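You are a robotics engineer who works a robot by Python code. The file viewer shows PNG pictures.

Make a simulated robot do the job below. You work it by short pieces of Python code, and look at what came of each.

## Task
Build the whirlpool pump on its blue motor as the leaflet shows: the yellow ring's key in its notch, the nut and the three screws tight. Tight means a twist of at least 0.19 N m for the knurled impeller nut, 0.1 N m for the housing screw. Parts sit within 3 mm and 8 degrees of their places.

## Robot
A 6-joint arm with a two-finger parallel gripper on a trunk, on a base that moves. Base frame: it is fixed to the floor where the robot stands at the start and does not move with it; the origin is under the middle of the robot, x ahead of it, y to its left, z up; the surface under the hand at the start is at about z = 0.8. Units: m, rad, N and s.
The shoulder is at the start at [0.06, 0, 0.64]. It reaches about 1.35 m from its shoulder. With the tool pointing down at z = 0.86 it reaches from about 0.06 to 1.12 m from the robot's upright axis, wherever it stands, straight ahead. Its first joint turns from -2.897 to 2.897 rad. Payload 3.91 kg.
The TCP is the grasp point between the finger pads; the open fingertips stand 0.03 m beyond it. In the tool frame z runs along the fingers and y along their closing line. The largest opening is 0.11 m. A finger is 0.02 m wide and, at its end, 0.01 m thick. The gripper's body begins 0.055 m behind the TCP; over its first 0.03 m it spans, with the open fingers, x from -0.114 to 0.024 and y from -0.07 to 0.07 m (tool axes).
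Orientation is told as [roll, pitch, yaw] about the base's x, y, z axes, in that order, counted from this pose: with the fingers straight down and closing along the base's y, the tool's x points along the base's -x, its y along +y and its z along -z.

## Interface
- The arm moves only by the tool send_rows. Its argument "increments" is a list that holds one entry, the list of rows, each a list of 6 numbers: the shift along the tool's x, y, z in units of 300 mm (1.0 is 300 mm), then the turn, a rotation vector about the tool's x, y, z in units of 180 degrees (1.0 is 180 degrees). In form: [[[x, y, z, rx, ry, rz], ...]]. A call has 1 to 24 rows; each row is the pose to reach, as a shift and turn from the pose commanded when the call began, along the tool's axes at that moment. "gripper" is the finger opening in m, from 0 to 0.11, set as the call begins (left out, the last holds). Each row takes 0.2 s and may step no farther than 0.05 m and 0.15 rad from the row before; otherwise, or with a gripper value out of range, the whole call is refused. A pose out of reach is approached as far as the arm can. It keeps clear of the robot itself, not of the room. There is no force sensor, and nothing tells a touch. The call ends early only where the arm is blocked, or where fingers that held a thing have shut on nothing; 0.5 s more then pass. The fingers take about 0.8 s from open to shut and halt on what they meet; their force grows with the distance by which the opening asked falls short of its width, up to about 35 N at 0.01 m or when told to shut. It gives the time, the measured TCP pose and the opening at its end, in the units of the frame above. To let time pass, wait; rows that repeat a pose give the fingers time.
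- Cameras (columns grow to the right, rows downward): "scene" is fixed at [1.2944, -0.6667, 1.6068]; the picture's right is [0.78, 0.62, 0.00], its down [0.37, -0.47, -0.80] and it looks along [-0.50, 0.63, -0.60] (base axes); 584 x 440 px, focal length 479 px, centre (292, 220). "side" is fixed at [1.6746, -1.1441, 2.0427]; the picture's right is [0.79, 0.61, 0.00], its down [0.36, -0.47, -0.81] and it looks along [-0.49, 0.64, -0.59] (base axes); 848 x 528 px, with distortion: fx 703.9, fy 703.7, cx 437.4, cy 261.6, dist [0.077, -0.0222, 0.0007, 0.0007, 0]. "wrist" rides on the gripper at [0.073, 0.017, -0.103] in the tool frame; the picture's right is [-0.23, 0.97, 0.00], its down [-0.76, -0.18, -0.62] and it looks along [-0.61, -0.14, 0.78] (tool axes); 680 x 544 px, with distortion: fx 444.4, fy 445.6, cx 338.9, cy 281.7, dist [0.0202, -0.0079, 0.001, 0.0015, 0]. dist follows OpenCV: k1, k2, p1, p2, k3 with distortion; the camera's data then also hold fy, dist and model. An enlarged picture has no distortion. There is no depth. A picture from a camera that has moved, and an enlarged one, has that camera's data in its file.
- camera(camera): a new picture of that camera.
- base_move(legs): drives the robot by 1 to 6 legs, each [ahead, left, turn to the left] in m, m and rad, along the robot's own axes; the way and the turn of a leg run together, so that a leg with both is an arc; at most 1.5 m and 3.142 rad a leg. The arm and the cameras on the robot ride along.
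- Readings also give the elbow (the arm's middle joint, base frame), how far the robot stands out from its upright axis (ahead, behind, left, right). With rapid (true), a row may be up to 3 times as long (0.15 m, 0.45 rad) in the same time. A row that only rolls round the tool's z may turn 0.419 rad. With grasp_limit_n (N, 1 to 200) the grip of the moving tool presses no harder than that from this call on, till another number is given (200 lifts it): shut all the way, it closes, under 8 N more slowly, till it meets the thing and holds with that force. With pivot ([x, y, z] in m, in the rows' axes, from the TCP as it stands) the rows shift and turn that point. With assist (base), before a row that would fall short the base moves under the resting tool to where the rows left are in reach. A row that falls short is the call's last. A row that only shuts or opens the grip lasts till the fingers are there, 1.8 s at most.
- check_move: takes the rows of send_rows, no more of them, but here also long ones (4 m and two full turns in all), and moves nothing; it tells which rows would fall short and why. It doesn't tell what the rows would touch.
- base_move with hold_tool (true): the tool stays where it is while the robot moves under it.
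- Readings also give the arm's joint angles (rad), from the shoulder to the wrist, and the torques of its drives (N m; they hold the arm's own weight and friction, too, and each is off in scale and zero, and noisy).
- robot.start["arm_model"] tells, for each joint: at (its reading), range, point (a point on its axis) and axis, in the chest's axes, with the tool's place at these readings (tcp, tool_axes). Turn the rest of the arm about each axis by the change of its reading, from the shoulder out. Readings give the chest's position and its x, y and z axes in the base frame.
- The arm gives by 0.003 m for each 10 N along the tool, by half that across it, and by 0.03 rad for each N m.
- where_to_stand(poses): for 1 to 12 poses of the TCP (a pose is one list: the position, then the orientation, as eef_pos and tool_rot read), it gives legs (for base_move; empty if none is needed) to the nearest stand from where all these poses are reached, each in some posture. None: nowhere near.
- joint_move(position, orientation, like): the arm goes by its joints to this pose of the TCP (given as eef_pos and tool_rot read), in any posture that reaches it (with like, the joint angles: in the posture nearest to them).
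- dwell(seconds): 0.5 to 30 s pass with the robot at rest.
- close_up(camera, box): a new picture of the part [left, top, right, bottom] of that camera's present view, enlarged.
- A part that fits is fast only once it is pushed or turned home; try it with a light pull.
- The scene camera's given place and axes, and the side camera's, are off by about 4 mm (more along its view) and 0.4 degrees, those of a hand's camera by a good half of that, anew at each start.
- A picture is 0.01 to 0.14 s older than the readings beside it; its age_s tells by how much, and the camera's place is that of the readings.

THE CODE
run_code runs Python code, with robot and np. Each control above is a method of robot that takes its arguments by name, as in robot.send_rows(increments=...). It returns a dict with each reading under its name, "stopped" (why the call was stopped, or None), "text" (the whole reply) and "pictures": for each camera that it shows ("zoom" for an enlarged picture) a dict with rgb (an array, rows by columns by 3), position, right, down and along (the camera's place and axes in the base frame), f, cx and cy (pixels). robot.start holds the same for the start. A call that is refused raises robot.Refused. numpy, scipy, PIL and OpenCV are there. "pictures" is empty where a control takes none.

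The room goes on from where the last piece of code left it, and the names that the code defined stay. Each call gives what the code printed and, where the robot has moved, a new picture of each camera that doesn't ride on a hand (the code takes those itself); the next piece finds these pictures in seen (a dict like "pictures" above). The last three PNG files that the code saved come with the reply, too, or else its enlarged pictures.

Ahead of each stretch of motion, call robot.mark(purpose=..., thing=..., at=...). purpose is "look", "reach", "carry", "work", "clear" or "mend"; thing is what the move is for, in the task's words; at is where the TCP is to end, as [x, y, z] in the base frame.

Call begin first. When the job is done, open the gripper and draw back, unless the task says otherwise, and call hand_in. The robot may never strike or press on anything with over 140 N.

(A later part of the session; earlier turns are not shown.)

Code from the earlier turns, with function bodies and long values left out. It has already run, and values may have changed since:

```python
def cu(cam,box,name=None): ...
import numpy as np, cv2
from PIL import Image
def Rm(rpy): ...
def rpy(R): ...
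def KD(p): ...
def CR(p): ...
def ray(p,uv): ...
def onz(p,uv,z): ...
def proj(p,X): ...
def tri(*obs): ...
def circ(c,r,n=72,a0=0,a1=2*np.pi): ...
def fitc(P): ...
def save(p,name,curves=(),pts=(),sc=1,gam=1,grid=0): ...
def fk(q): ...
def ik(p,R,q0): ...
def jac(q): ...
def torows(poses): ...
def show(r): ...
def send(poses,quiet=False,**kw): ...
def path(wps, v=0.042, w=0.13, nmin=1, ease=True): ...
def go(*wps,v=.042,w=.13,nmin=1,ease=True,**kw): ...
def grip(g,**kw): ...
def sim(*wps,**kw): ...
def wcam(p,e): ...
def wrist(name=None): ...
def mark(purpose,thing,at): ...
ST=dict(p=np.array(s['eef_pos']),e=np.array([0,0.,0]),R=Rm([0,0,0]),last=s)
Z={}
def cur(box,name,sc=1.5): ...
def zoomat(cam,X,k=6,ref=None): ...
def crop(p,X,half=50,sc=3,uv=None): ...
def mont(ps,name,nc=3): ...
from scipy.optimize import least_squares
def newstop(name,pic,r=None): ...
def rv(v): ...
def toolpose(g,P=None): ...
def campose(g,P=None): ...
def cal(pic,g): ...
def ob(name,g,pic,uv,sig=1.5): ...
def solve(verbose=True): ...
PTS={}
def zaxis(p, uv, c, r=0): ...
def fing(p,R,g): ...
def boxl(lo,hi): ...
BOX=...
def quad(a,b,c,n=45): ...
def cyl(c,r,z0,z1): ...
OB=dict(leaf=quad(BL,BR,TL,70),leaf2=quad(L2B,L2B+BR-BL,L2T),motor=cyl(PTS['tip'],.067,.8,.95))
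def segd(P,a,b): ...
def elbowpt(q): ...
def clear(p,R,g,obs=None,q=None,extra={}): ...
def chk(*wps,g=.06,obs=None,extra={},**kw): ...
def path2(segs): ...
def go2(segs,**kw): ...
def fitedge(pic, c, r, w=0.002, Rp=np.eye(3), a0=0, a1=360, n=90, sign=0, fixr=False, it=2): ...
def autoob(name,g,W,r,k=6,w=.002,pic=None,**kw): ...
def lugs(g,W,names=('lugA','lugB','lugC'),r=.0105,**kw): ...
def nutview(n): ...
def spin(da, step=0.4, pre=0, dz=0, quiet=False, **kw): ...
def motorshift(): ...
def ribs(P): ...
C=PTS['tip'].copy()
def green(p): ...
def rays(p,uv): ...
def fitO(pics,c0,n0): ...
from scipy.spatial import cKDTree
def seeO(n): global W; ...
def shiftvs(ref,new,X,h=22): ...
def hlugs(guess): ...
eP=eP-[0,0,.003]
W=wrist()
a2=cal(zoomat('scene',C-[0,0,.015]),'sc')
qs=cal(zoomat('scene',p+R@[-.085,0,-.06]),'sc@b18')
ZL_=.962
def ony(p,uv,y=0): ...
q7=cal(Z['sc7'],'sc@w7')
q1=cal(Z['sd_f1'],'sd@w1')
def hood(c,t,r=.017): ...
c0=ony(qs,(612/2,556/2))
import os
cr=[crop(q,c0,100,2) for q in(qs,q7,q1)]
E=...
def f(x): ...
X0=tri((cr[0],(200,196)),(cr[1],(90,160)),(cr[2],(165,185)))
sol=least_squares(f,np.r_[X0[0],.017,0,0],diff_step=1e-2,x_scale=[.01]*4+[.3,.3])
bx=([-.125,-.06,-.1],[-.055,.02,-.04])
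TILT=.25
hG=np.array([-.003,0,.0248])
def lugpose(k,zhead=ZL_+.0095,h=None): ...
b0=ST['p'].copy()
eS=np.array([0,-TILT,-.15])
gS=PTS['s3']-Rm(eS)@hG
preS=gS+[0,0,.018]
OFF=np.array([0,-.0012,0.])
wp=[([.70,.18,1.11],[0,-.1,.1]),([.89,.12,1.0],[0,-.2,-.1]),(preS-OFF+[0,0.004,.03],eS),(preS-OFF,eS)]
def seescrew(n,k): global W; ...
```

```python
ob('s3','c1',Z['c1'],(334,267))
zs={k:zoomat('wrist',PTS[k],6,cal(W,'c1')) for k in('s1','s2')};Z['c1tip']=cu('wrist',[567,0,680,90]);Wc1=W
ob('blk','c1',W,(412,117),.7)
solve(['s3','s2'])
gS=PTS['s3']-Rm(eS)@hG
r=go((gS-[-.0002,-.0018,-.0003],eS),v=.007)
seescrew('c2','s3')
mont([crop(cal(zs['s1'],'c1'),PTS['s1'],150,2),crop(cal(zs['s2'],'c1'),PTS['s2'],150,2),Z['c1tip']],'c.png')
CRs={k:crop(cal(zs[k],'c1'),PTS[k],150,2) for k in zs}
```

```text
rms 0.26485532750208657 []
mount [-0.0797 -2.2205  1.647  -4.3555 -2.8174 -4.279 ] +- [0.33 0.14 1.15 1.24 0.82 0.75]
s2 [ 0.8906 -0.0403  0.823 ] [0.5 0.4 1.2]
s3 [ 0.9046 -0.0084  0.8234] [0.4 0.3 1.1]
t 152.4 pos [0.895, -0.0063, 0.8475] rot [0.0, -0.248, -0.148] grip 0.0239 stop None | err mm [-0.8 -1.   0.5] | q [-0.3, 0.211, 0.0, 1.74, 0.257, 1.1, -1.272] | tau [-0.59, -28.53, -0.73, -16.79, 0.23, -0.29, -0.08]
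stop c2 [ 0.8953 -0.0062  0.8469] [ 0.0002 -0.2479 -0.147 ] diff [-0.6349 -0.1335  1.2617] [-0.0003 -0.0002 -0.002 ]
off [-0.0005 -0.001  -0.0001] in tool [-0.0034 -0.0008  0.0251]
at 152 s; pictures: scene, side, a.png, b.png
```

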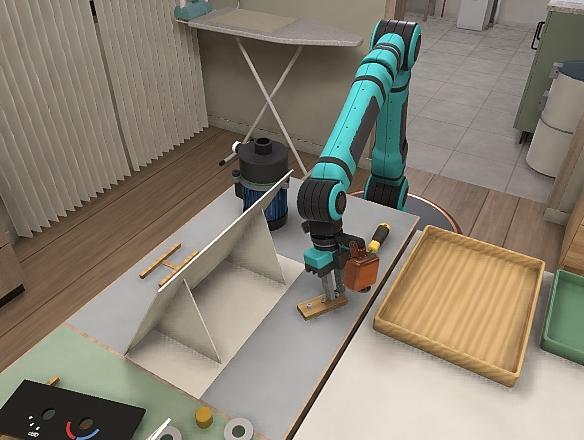

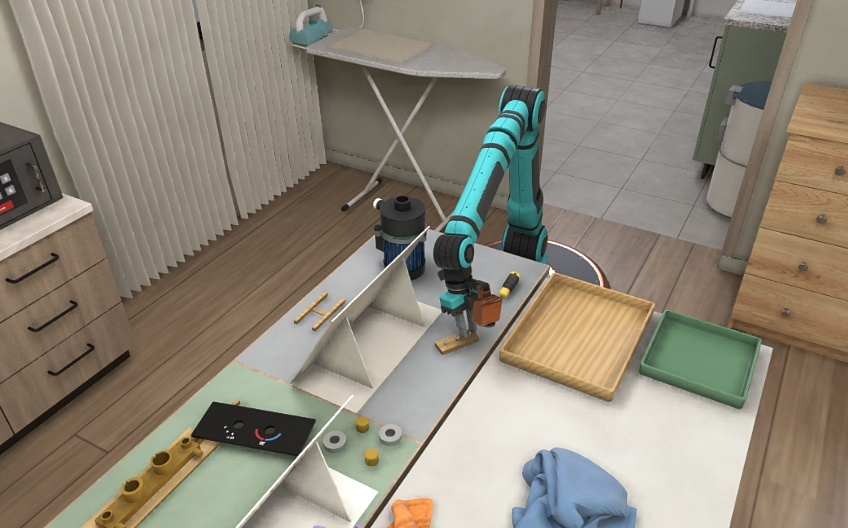

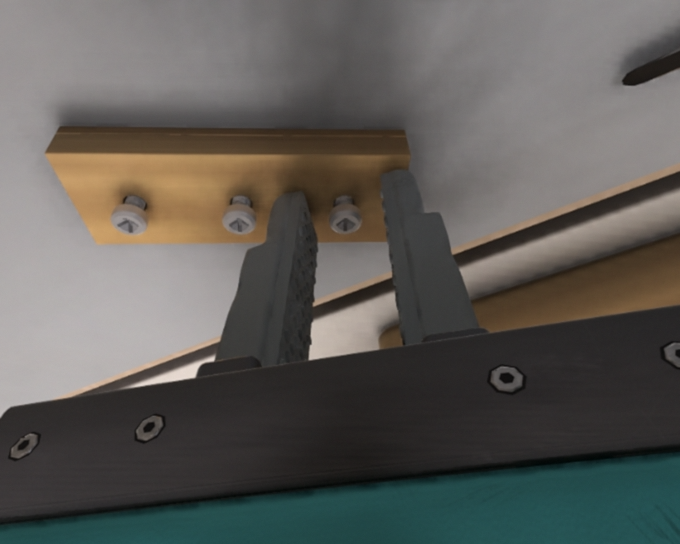

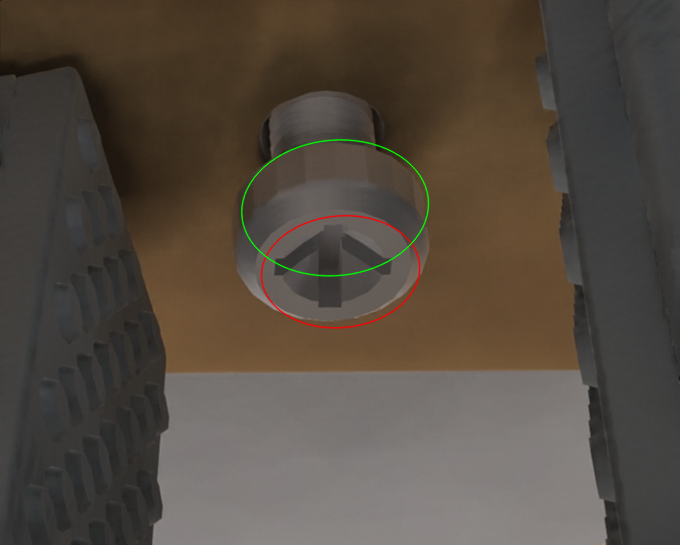

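```python
ob('s3','c2',Z['c2'],(332,267))
r=go((ST['p']+ST['R']@[0,-.001,0]+[0,0,-.0005],eS),quiet=True)
r=grip(0.,grasp_limit_n=20)
seescrew('c3','s3');A=Z['c3']
mark('carry','housing screw',lugpose('lugA')[0])
r=go((ST['p']+[0,0,.028],eS),v=.011)
W=wrist();newstop('c4',W);p,R=toolpose('c4');qt=cal(zoomat('wrist',hG+[0,0,.004],6,cal(W,'tool')),'tool')
qs=crop(cal(zoomat('scene',p+R@hG),'sc@c4'),hG+[0,0,.006],45,6)
mont([A,qt,qs],'b.png')
```

```text
t 153.9 pos [0.8956, -0.0073, 0.847] rot [0.0, -0.248, -0.146] grip 0.01 stop None | err mm [-0.1 -1.1  0.5] | q [-0.3, 0.215, 0.0, 1.737, 0.257, 1.101, -1.272] | tau [-0.63, -28.44, -0.86, -17.34, 0.15, -0.24, -0.05]
stop c3 [ 0.8958 -0.0071  0.8464] [-0.0001 -0.2479 -0.1451] diff [-0.494  -0.3441  1.2364] [ 0.0002 -0.0002 -0.0017]
off [ 0.0002 -0.0009 -0.0001] in tool [-0.0029 -0.      0.0245]
t 155.0 pos [0.8968, -0.0072, 0.8754] rot [0.0, -0.248, -0.146] grip 0.01 stop None | err mm [ 1.1 -1.   0.9] | q [-0.302, 0.202, 0.0, 1.7, 0.25, 1.148, -1.257] | tau [0.01, -27.77, -0.87, -17.41, 0.16, -0.21, -0.05]
stop c4 [ 0.8973 -0.0067  0.8747] [-0.     -0.2479 -0.146 ] diff [-1.0411 -0.9059  1.3443] [-0.     -0.0002  0.    ]
at 155 s; pictures: scene, side, a.png
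```

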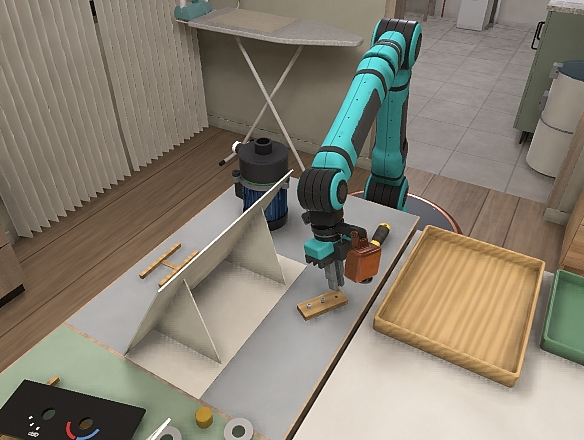

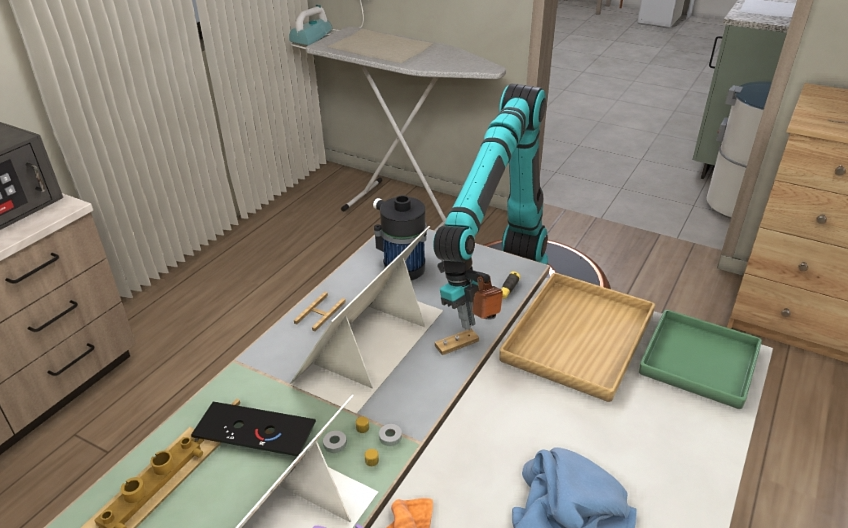

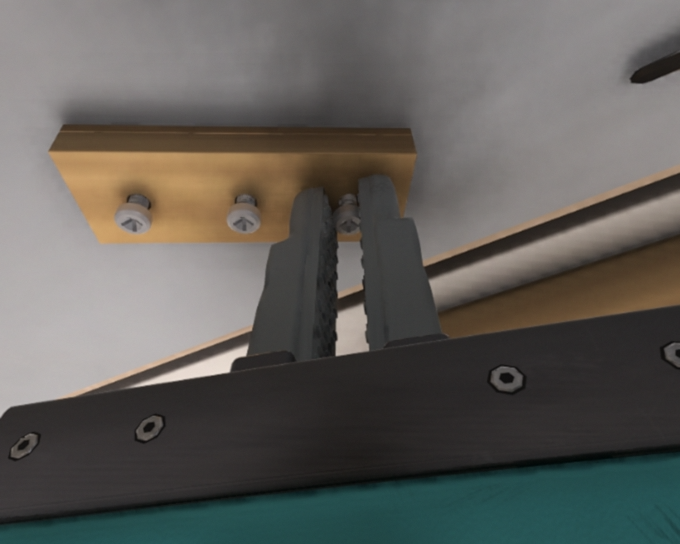

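```python
def br(p,g=.65): return (255*(p['rgb']/255.)**g).astype(np.uint8)
mont([br(qt),br(qs)],'b.png');save(A,'c.png',gam=.65)
```

```text
at 155 s; pictures: b.png, c.png
```

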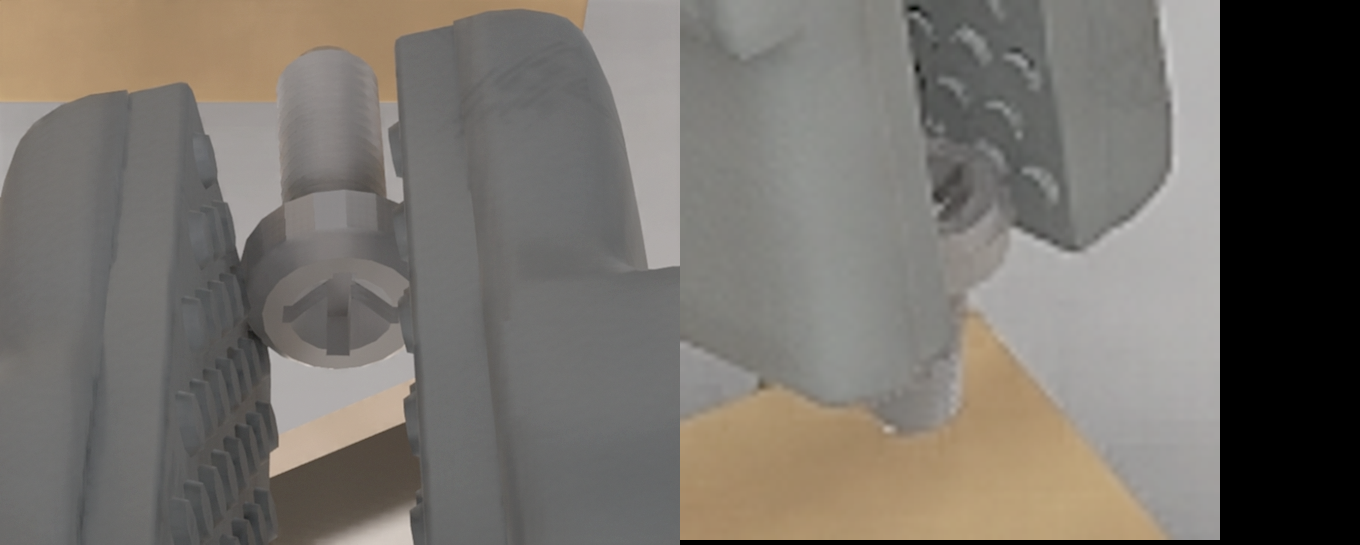

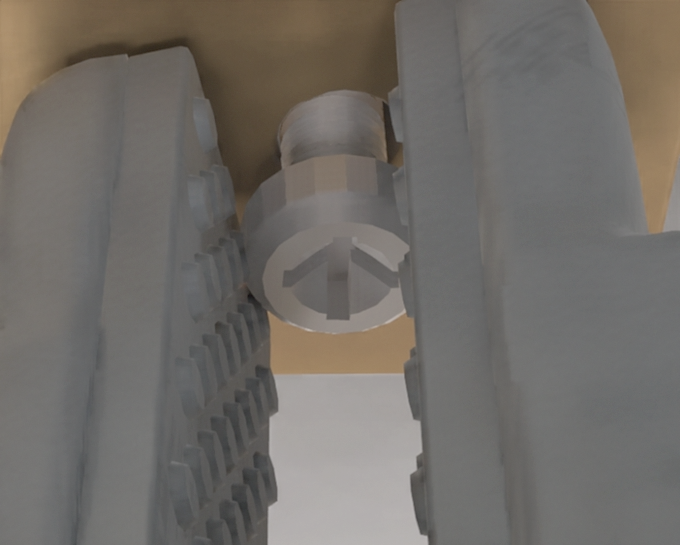

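```python
hd=onz(qt,(340,314),.0248);ax=Rm([0,-TILT,0]).T@[0,0,-1];print(hd,ax)
for L in(.018,.02,.021,.022):print(L,proj(qt,hd+L*ax),proj(qs,hd+L*ax))
LS=.021
def via_to(k,fin,e):
    u=np.r_[(PTS[k]-C)[:2],0];u/=np.linalg.norm(u);return u
fin,eL=lugpose('lugA',ZL_+LS+.005,hd);u=via_to('lugA',fin,eL);OFF=np.array([0,-.0012,0.])
wp=[([.895,.09,.98],[0,-TILT,-.05]),([.74,.17,1.11],[0,-TILT,.3]),([.56,.10,1.115],[0,-TILT,.8]),(fin+.012*u+[0,0,.06],eL),(fin-OFF+[0,0,.015],eL),(fin-OFF,eL)]
held=dict(screw=([-.008,-.005,.024],[.006,.005,.047]))
P=chk(*wp,g=.011,v=.015,obs=['leaf','gus'],extra=held);P=chk(*wp[:-2],g=.011,v=.015,obs=['hous'],extra=held)
```

```text
[-0.0034 -0.0001  0.0248] [0.2474 0.     0.9689]
0.018 [[320.3688  96.4226]] [[240.1269 396.8894]]
0.02 [[318.3532  74.0838]] [[238.1627 419.5444]]
0.021 [[317.3569  63.0411]] [[237.1822 430.8525]]
0.022 [[316.368   52.0817]] [[236.2028 442.1478]]
49 rows; qmin [-0.34 -0.12  0.    1.38  0.1   1.15 -2.75] qmax [ 0.22  0.19  0.    1.73  0.25  1.86 -1.25] clear [(0.0361, 'wrist', 'leaf', 0), (0.0396, 'wrist', 'leaf', 1), (0.044, 'wrist', 'leaf', 2)]
45 rows; qmin [-0.34 -0.12  0.    1.4   0.1   1.15 -2.74] qmax [ 0.22  0.19  0.    1.73  0.25  1.86 -1.25] clear [(0.0186, 'screw', 'hous', 44), (0.02, 'screw', 'hous', 43), (0.0253, 'screw', 'hous', 42)]
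at 155 s; pictures: none, as the robot has not moved
```

```python
LS=.020
def tipof(qt,hd,uv,L=.0192):
    o,d=ray(qt,uv);X=o+d*((hd+L*ax-o)@ax)/(d@ax);return hd+(X-hd)*LS/L
tp=tipof(qt,hd,(328,85));print(tp-hd-LS*ax)
r=go2([(wp[:-2],.047),(wp[-2:],.018)])
def seehole(n,k,tp):
    global W
    W=wrist('a.png');newstop(n,W);p,R=toolpose(n);X=np.r_[PTS[k][:2],ZL_];z=cal(zoomat('wrist',X+[0,0,.01],5,cal(W,n)),n)
    c,rr,nn=fitedge(z,X,.0105,.0018,fixr=True)
    save(z,'b.png',[circ(c,.0105),circ(c,.00418),circ(p+R@tp,.0025)],gam=.55)
    d=p+R@tp-c;print('lug seen-known',(c-X)*1000,nn,'tip-hole mm',d*1000,'off',(p-ST['p'])*1000);return d
d=seehole('c5','lugA',tp)
```

```text
[-0.0003  0.0005  0.0001]
t 160.0 pos [0.5249, 0.0631, 1.0103] rot [0.001, -0.25, 0.919] grip 0.01 stop None | err mm [-1.5 -0.2 -0.9] | q [0.215, 0.131, 0.0, 1.539, 0.094, 1.696, -2.745] | tau [-0.6, -24.76, -0.69, -17.41, 0.04, 0.24, -0.06]
stop c5 [0.5252 0.063  1.0104] [ 0.0016 -0.2499  0.9194] diff [-0.5357  0.2233 -0.2109] [-0.0006 -0.0011 -0.0011]
lug seen-known [0.8473 0.709  0.    ] 57 tip-hole mm [-2.2982  0.7529  5.2078] off [-1.1848 -0.3198 -0.7921]
at 160 s; pictures: scene, side, a.png, b.png
```

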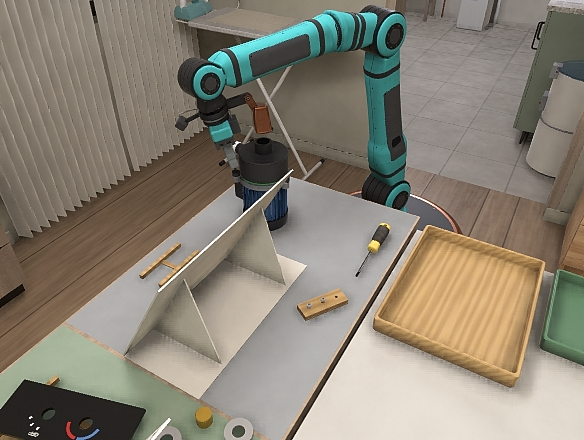

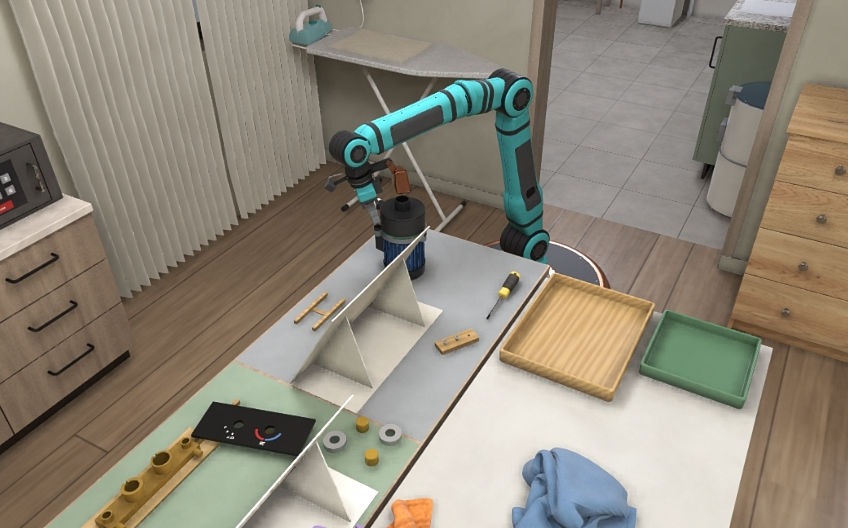

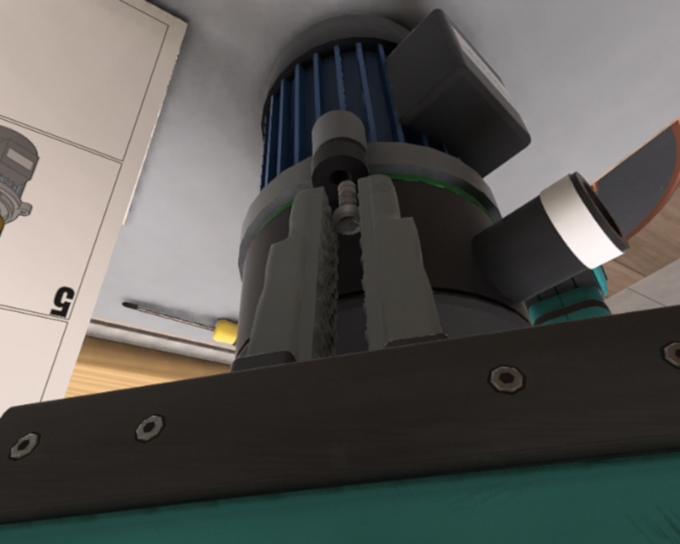

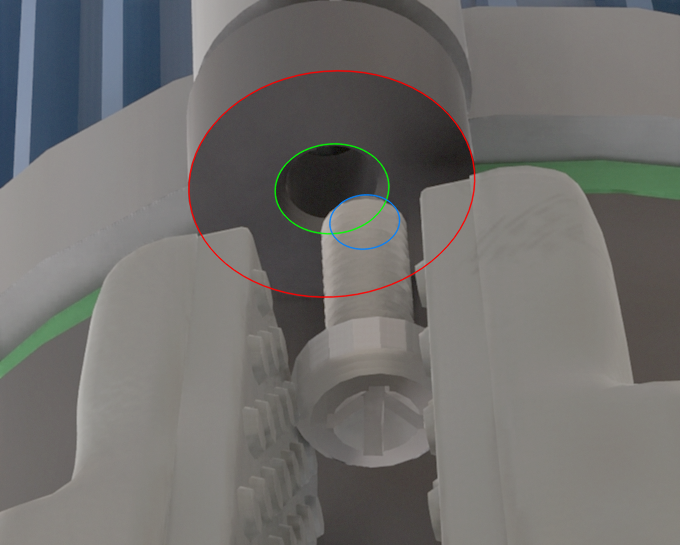

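```python
r=go((ST['p']+[.0016,-.0007,-.004],eL),v=.003)
d=seehole('c6','lugA',tp)
def scv(k,n,name='c.png',zc=.008):
    X=np.r_[PTS[k][:2],ZL_];p,R=toolpose(n)
    q=crop(cal(zoomat('scene',X),'sc'),X+[0,0,zc],50,6);save(q,name,[np.array([X,X+[0,0,.03]])],gam=.6);return q
q=scv('lugA','c6')
```

```text
t 160.8 pos [0.528, 0.0597, 1.0076] rot [0.005, -0.247, 0.917] grip 0.01 stop None | err mm [ 0.  -2.9  0.4] | q [0.209, 0.134, 0.0, 1.545, 0.094, 1.689, -2.742] | tau [-0.54, -24.74, -0.7, -17.07, 0.1, 0.18, -0.05]
stop c6 [0.5282 0.06   1.0069] [ 0.0034 -0.248   0.9184] diff [-0.3286 -0.6819  1.4722] [ 0.0003  0.0036 -0.002 ]
lug seen-known [ 0.9058 -0.4151  0.    ] 52 tip-hole mm [ 0.5338 -1.0962  1.6481] off [ 0.2116 -2.5672 -0.3336]
at 161 s; pictures: scene, side, a.png, b.png, c.png
```

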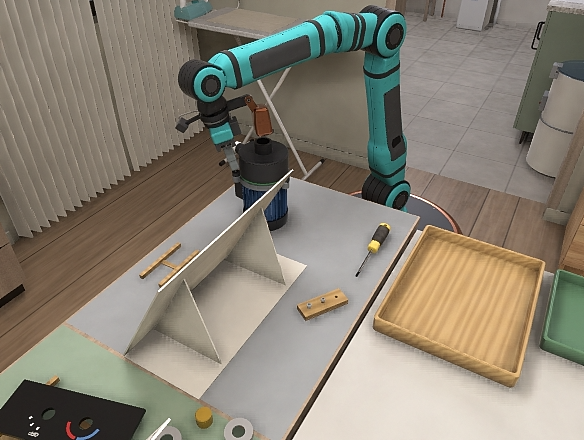

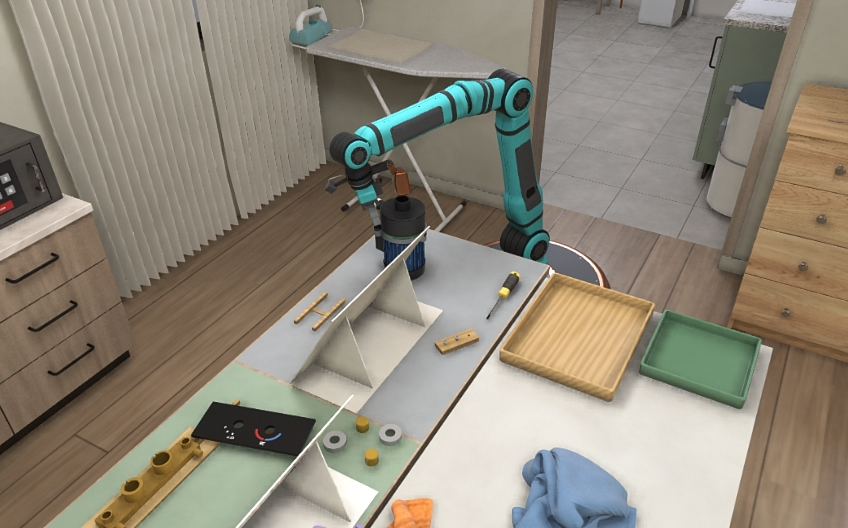

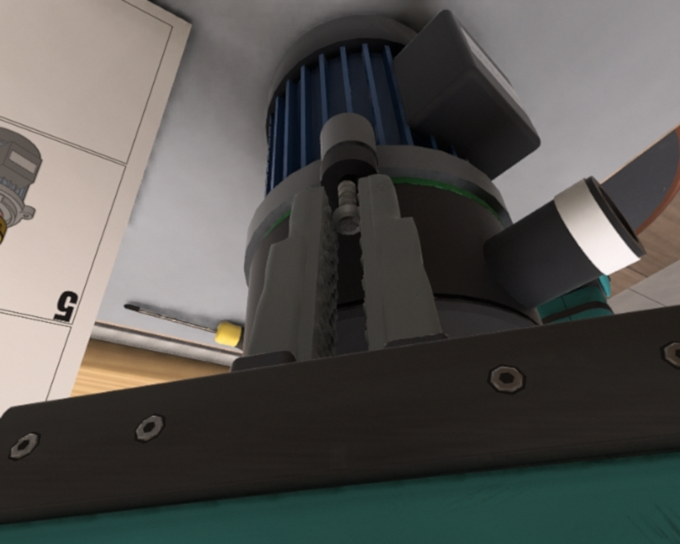

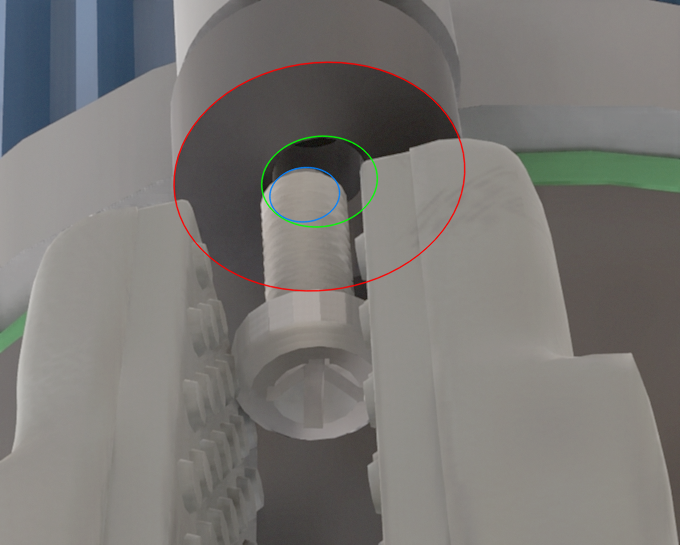

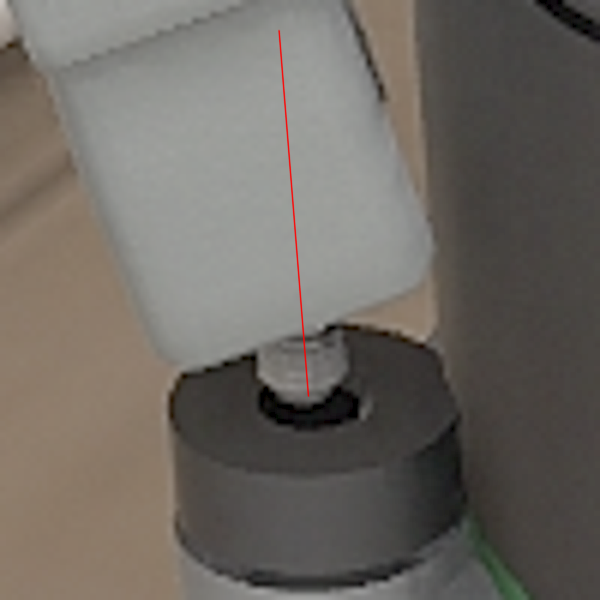

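```python
b=ST['p']+[-.0003,.0006,0]
r=go((b-[0,0,.002],eL),(b-[0,0,.012],eL),v=.003)
d=seehole('c7','lugA',tp);q=scv('lugA','c7')
```

```text
t 162.4 pos [0.5273, 0.063, 0.9939] rot [0.004, -0.25, 0.917] grip 0.0098 stop None | err mm [-0.4 -0.2 -1.3] | q [0.211, 0.133, 0.0, 1.567, 0.094, 1.669, -2.745] | tau [-1.1, -23.89, -0.68, -17.53, 0.07, -0.07, -0.05]
stop c7 [0.5273 0.0629 0.9941] [ 0.0036 -0.2492  0.9174] diff [-0.0182  0.1904 -0.3603] [ 0.0017 -0.0004 -0.0007]
lug seen-known [ 0.7045 -0.0058  0.    ] 27 tip-hole mm [ -0.0868   1.4025 -11.1234] off [-0.3436 -0.3034 -1.1174]
at 162 s; pictures: scene, side, a.png, b.png, c.png
```

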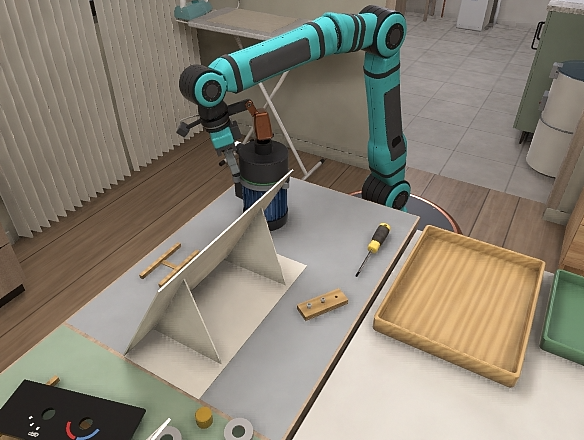

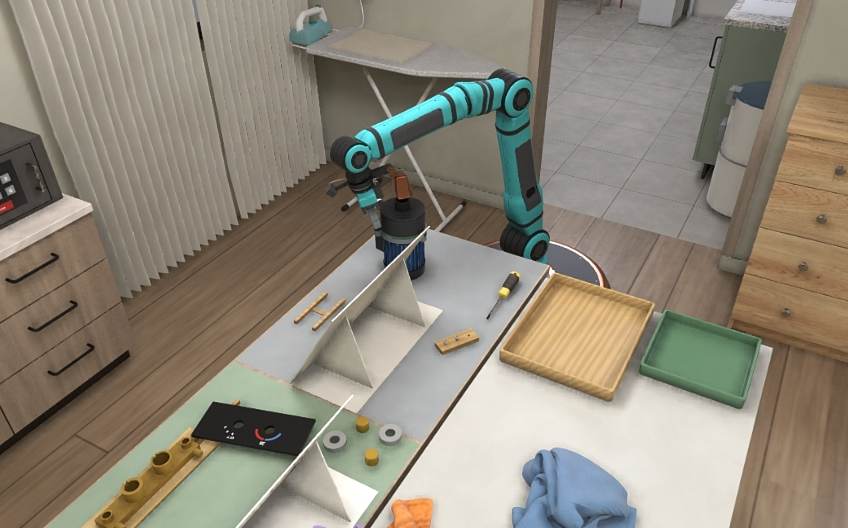

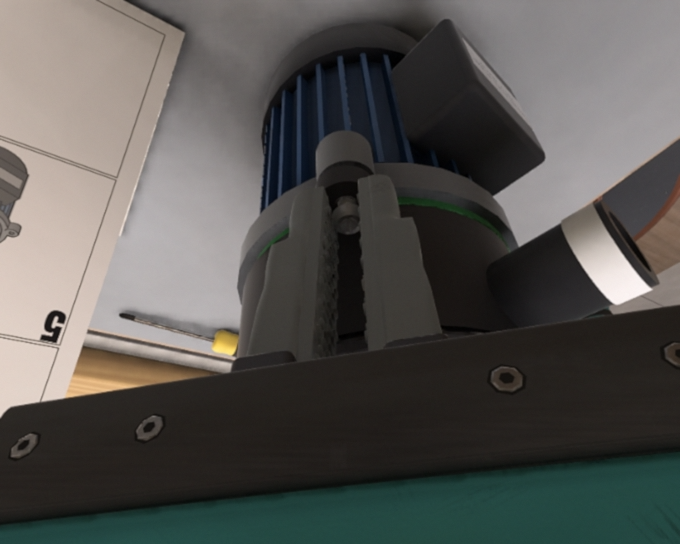

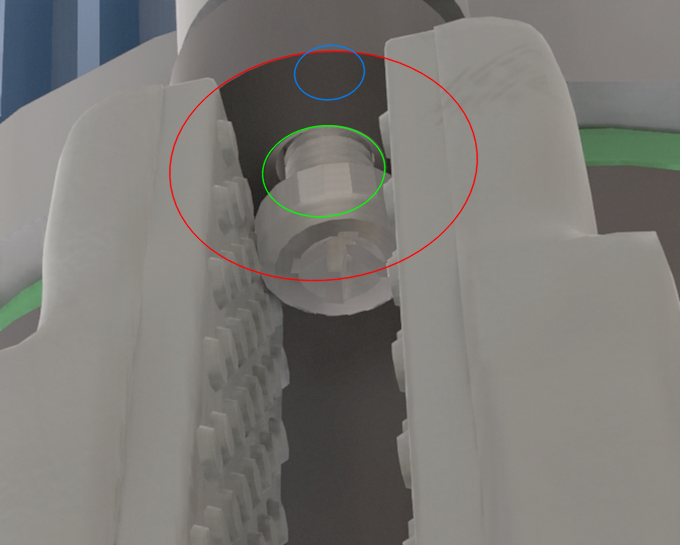

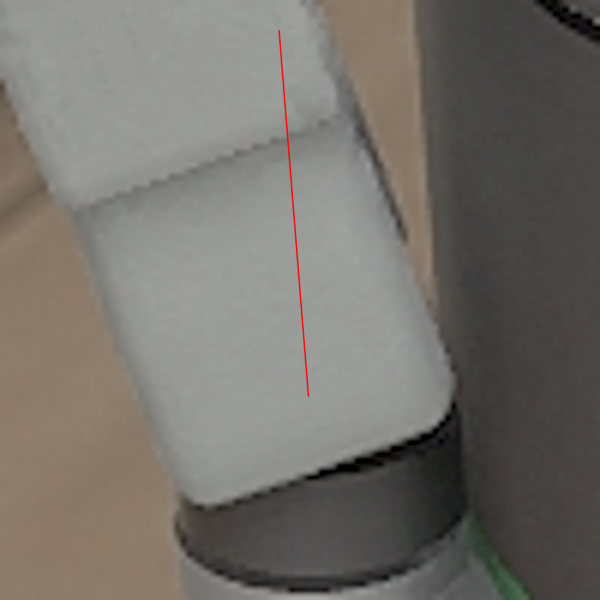

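```python
b0=ST['p'].copy();u=via_to('lugA',0,0)
eS=np.array([0,-TILT,-.7]);gS=PTS['s2']-Rm(eS)@hG;preS=gS+[0,0,.016]
wp=[(b0+.004*u+[0,0,.025],eL),(b0+.01*u+[0,0,.07],eL),([.56,.10,1.115],[0,-TILT,.7]),([.74,.17,1.11],[0,-TILT,.1]),([.89,.09,.99],[0,-TILT,-.5]),(preS-OFF+[0,0.003,.03],eS),(preS-OFF,eS)]
P=chk(*wp,(gS,eS),g=.022,v=.015,obs=['leaf','gus']);P=chk(*wp,g=.022,v=.015,obs=['hous'])
P,e=path2([(wp[:1],.013),(wp[1:-1],.047),(wp[-1:],.016)])
assert min(clear(p_,R_,.022,['leaf','gus'])[0][0] for p_,R_ in P)>.02
mark('clear','housing screw',wp[1][0])
r=send([(b0,ST['R'])]+P[:3],gripper=.022,quiet=True);Wa=wrist();newstop('c8',Wa)
Za=cal(zoomat('wrist',np.r_[PTS['lugA'][:2],.97],6,cal(Wa,'c8')),'c8')
mark('reach','housing screw',gS)
r=send(P[3:]);ST['e']=e
seescrew('c9','s2');q=scv('lugA','c9');mont([br(Za),br(q)],'c.png')
```

```text
53 rows; qmin [-0.35 -0.13  0.    1.4   0.1   0.99 -2.74] qmax [ 0.21  0.22  0.    1.74  0.25  1.85 -0.67] clear [(0.0335, 'wrist', 'leaf', 50), (0.0343, 'wrist', 'leaf', 51), (0.0344, 'wrist', 'leaf', 49)]
52 rows; qmin [-0.35 -0.13  0.    1.4   0.1   1.01 -2.74] qmax [ 0.21  0.21  0.    1.74  0.25  1.85 -0.67] clear [(0.0023, 'f+t', 'hous', 0), (0.0044, 'f+t', 'hous', 1), (0.0066, 'f+t', 'hous', 2)]
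stop c8 [0.5243 0.0519 1.0642] [-0.0053 -0.2469  0.9196] diff [-0.5149 -0.578   1.5438] [ 0.0002  0.0031 -0.0006]
t 168.9 pos [0.8827, -0.0338, 0.8648] rot [0.0, -0.25, -0.696] grip 0.0218 stop None | err mm [-1.  -0.5  2.5] | q [-0.298, 0.208, 0.0, 1.714, 0.171, 1.018, -0.693] | tau [-0.05, -28.3, -0.7, -17.08, 0.15, -0.36, -0.11]
stop c9 [ 0.8835 -0.0337  0.8645] [ 0.0012 -0.25   -0.696 ] diff [-1.6968 -0.1437  0.675 ] [-0.0018  0.0015 -0.0005]
off [-0.0002 -0.0005  0.0022] in tool [ 0.0009 -0.0005  0.0426]
at 169 s; pictures: scene, side, a.png, b.png, c.png
```

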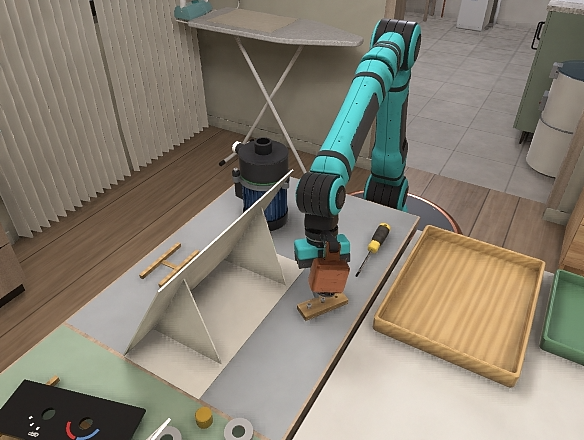

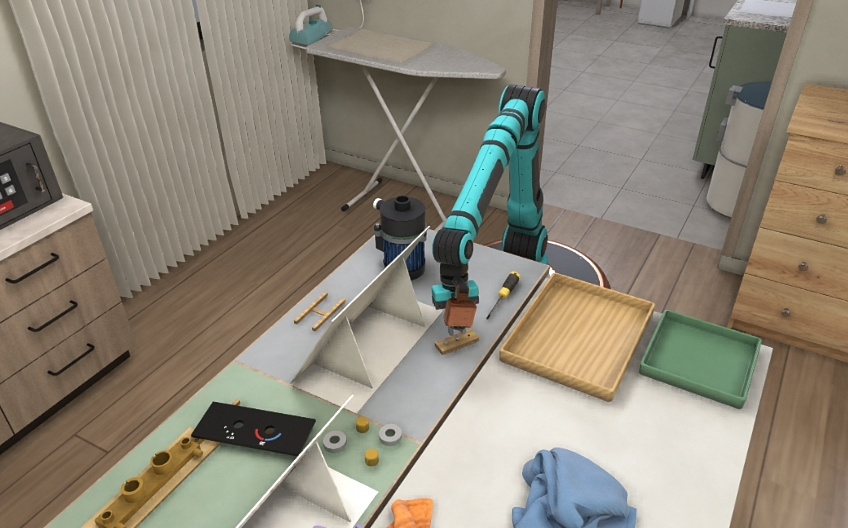

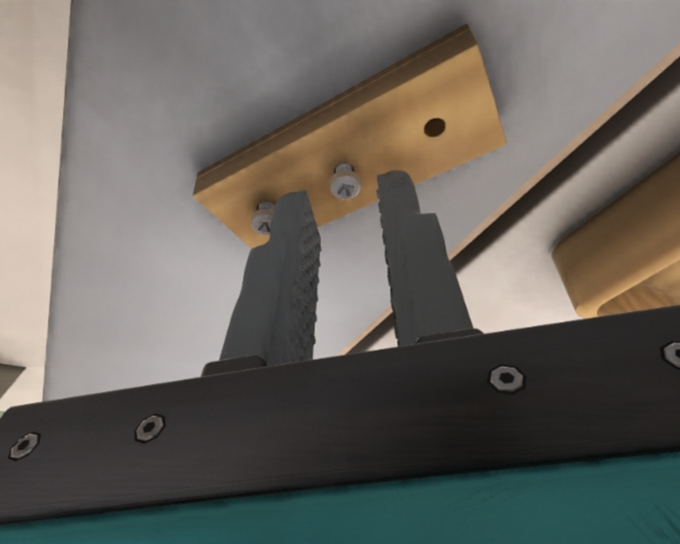

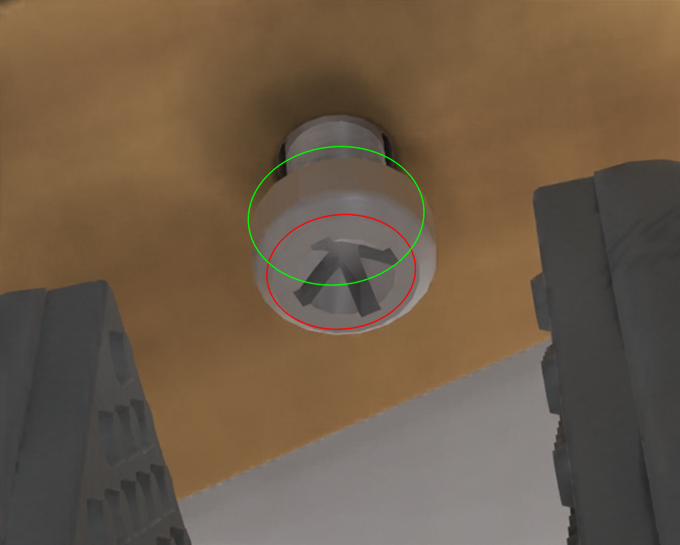

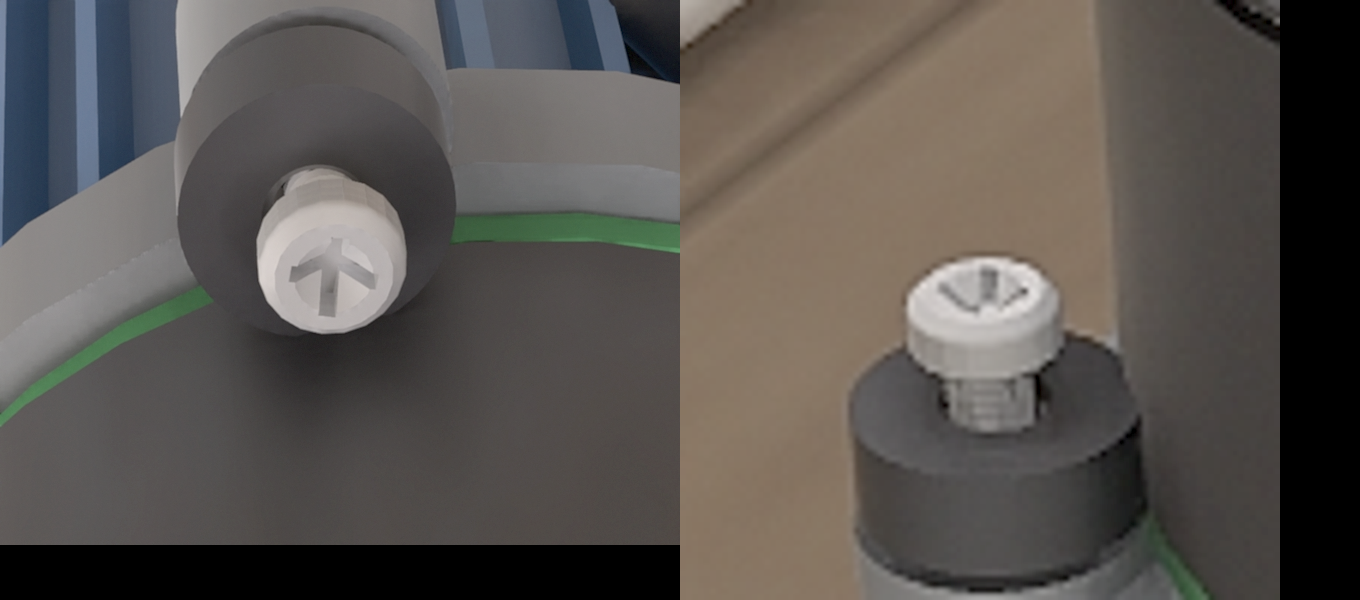

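```python
ob('s2','c9',Z['c9'],(345.5,277));solve(['s2','s3'])
gS=PTS['s2']-Rm(eS)@hG
r=go((gS-[-.0002,-.001,.0002],eS),v=.007)
seescrew('c10','s2')
```

```text
rms 0.2670975326335645 []
mount [-0.0889 -2.2121  1.6644 -4.3285 -2.8875 -4.2482] +- [0.32 0.14 1.11 1.17 0.81 0.74]
s2 [ 0.8907 -0.0404  0.823 ] [0.4 0.4 1. ]
s3 [ 0.9046 -0.0085  0.8233] [0.4 0.3 1. ]
t 170.0 pos [0.8828, -0.0342, 0.8469] rot [0.001, -0.25, -0.696] grip 0.0218 stop None | err mm [-1.2 -0.7  0.8] | q [-0.298, 0.216, 0.0, 1.733, 0.175, 0.988, -0.698] | tau [-0.57, -28.58, -0.67, -17.01, 0.09, -0.48, -0.05]
stop c10 [ 0.8838 -0.0343  0.8469] [ 0.0005 -0.2505 -0.6958] diff [-2.0199  0.1597 -0.0515] [ 0.0013  0.0001 -0.0001]
off [-0.0002 -0.0007  0.0009] in tool [-0.003  -0.0002  0.0255]
at 170 s; pictures: scene, side, a.png, b.png
```

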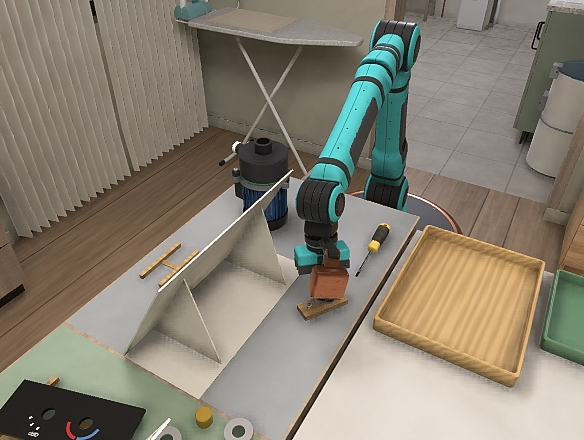

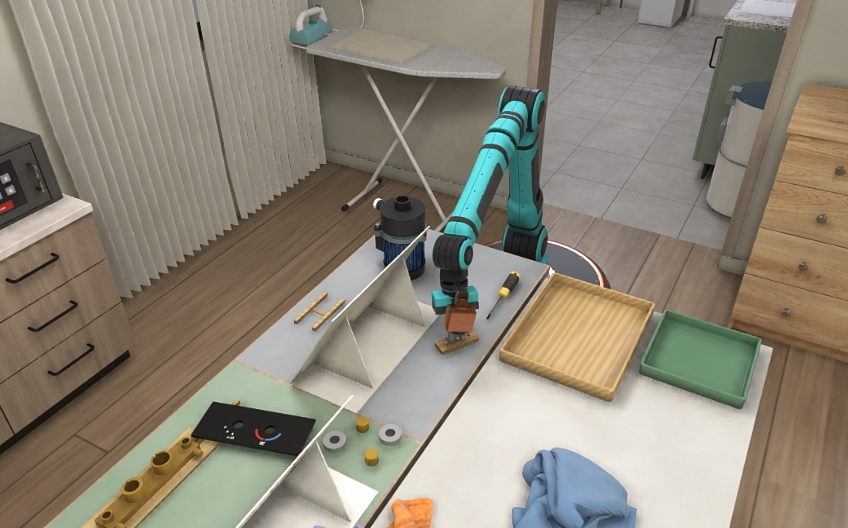

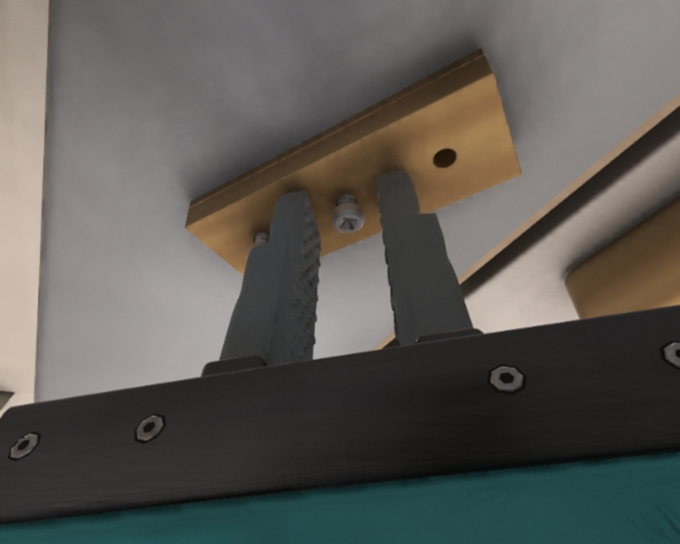

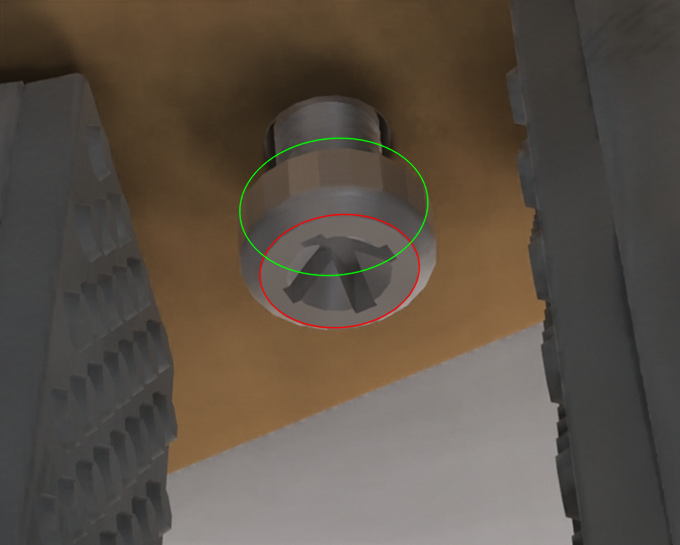

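```python
r=grip(0.);b0=ST['p'].copy()
fin,eL=lugpose('lugC',ZL_+LS+.004,hd);u=via_to('lugC',0,0)
wp=[(b0+[0,0,.024],eS),([.885,.09,.98],eS),([.72,.23,1.10],[0,-TILT,-.85]),(fin+.012*u+[0.01,0,.06],eL),(fin-OFF+[0,0,.015],eL),(fin-OFF,eL)]
P,e=path2([(wp[:1],.012),(wp[1:-2],.047),(wp[-2:],.018)]);P.append(P[-1])
cl=[clear(p_,R_,.011,['leaf','gus','hous'],extra=held)[0][0] for p_,R_ in P];print(cl)
assert .008<r['grip_width']<.012 and min(cl[:-6])>.015
mark('carry','housing screw',fin-[0,0,.014])
r=send(P[:-1]);ST['e']=e
d=seehole('c11','lugC',hd+LS*ax);qt=cal(zoomat('wrist',hG+[0,0,.004],6,cal(W,'tool')),'tool');save(qt,'c.png',gam=.6)
```

```text
t 171.1 pos [0.8832, -0.0345, 0.8468] rot [0.002, -0.248, -0.697] grip 0.0097 stop None | err mm [-0.8 -1.   0.7] | q [-0.3, 0.218, 0.0, 1.731, 0.171, 0.991, -0.695] | tau [-0.21, -27.64, -0.7, -17.01, 0.07, -0.35, -0.13]
[0.0345, 0.0338, 0.0338, 0.0445, 0.0622, 0.0705, 0.0836, 0.0971, 0.1088, 0.1229, 0.1281, 0.1301, 0.1025, 0.0738, 0.0469, 0.0277, 0.0143, 0.0064, 0.0025, 0.0013, 0.0013, 0.0002, 0.0002]
Traceback (most recent call last):
  File "code99", line 7, in <module>
    assert .008<r['grip_width']<.012 and min(cl[:-6])>.015
           ^^^^^^^^^^^^^^^^^^^^^^^^^^^^^^^^^^^^^^^^^^^^^^^
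AssertionError
at 171 s; pictures: scene, side
```

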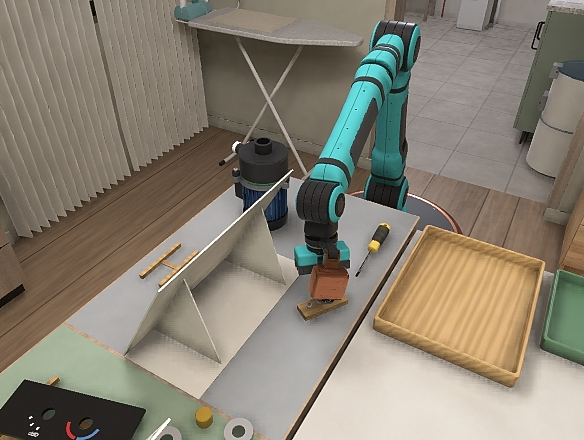

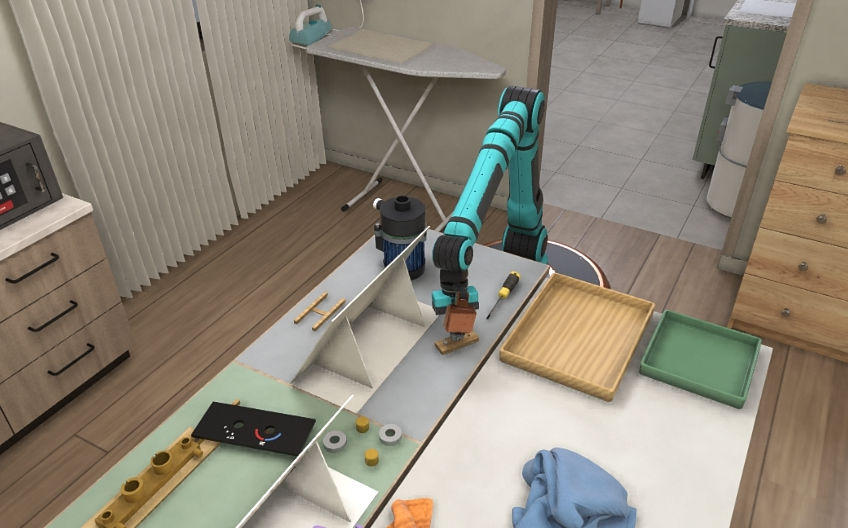

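```python
wp=[(b0+[0,0,.024],eS),([.885,.09,.98],eS),([.72,.24,1.10],[0,-TILT,-.85]),(fin+.02*u+[0.01,0,.06],eL),(fin-OFF+.003*u+[0,0,.016],eL),(fin-OFF,eL)]
P,e=path2([(wp[:1],.012),(wp[1:-2],.047),(wp[-2:],.018)])
cl=[clear(p_,R_,.011,['leaf','gus','hous'],extra=held)[0][0] for p_,R_ in P];print(cl[-8:])
mark('carry','housing screw',fin-[0,0,.014])
r=send(P);ST['e']=e
d=seehole('c11','lugC',hd+LS*ax);qt=cal(zoomat('wrist',hG+[0,0,.004],6,cal(W,'tool')),'tool');save(qt,'c.png',gam=.6)
```

```text
[0.0509, 0.0312, 0.0192, 0.0125, 0.0082, 0.0051, 0.0024, 0.0002]
t 176.8 pos [0.5325, 0.1957, 1.0104] rot [0.0, -0.249, -0.999] grip 0.0097 stop None | err mm [ 0.5 -2.6  1.2] | q [0.312, -0.22, 0.0, 1.908, 0.206, 1.306, -0.965] | tau [-0.57, -9.07, -0.66, -17.74, 0.12, -0.41, -0.04]
stop c11 [0.5332 0.1964 1.0094] [ 0.0004 -0.2488 -0.9999] diff [-1.4121 -1.4592  1.984 ] [-0.0007  0.0004  0.0016]
lug seen-known [ 0.6259 -0.3934  0.    ] 60 tip-hole mm [ 0.5937 -0.2375  4.1992] off [ 1.2277 -1.8869  0.2105]
at 177 s; pictures: scene, side, a.png, b.png, c.png
```

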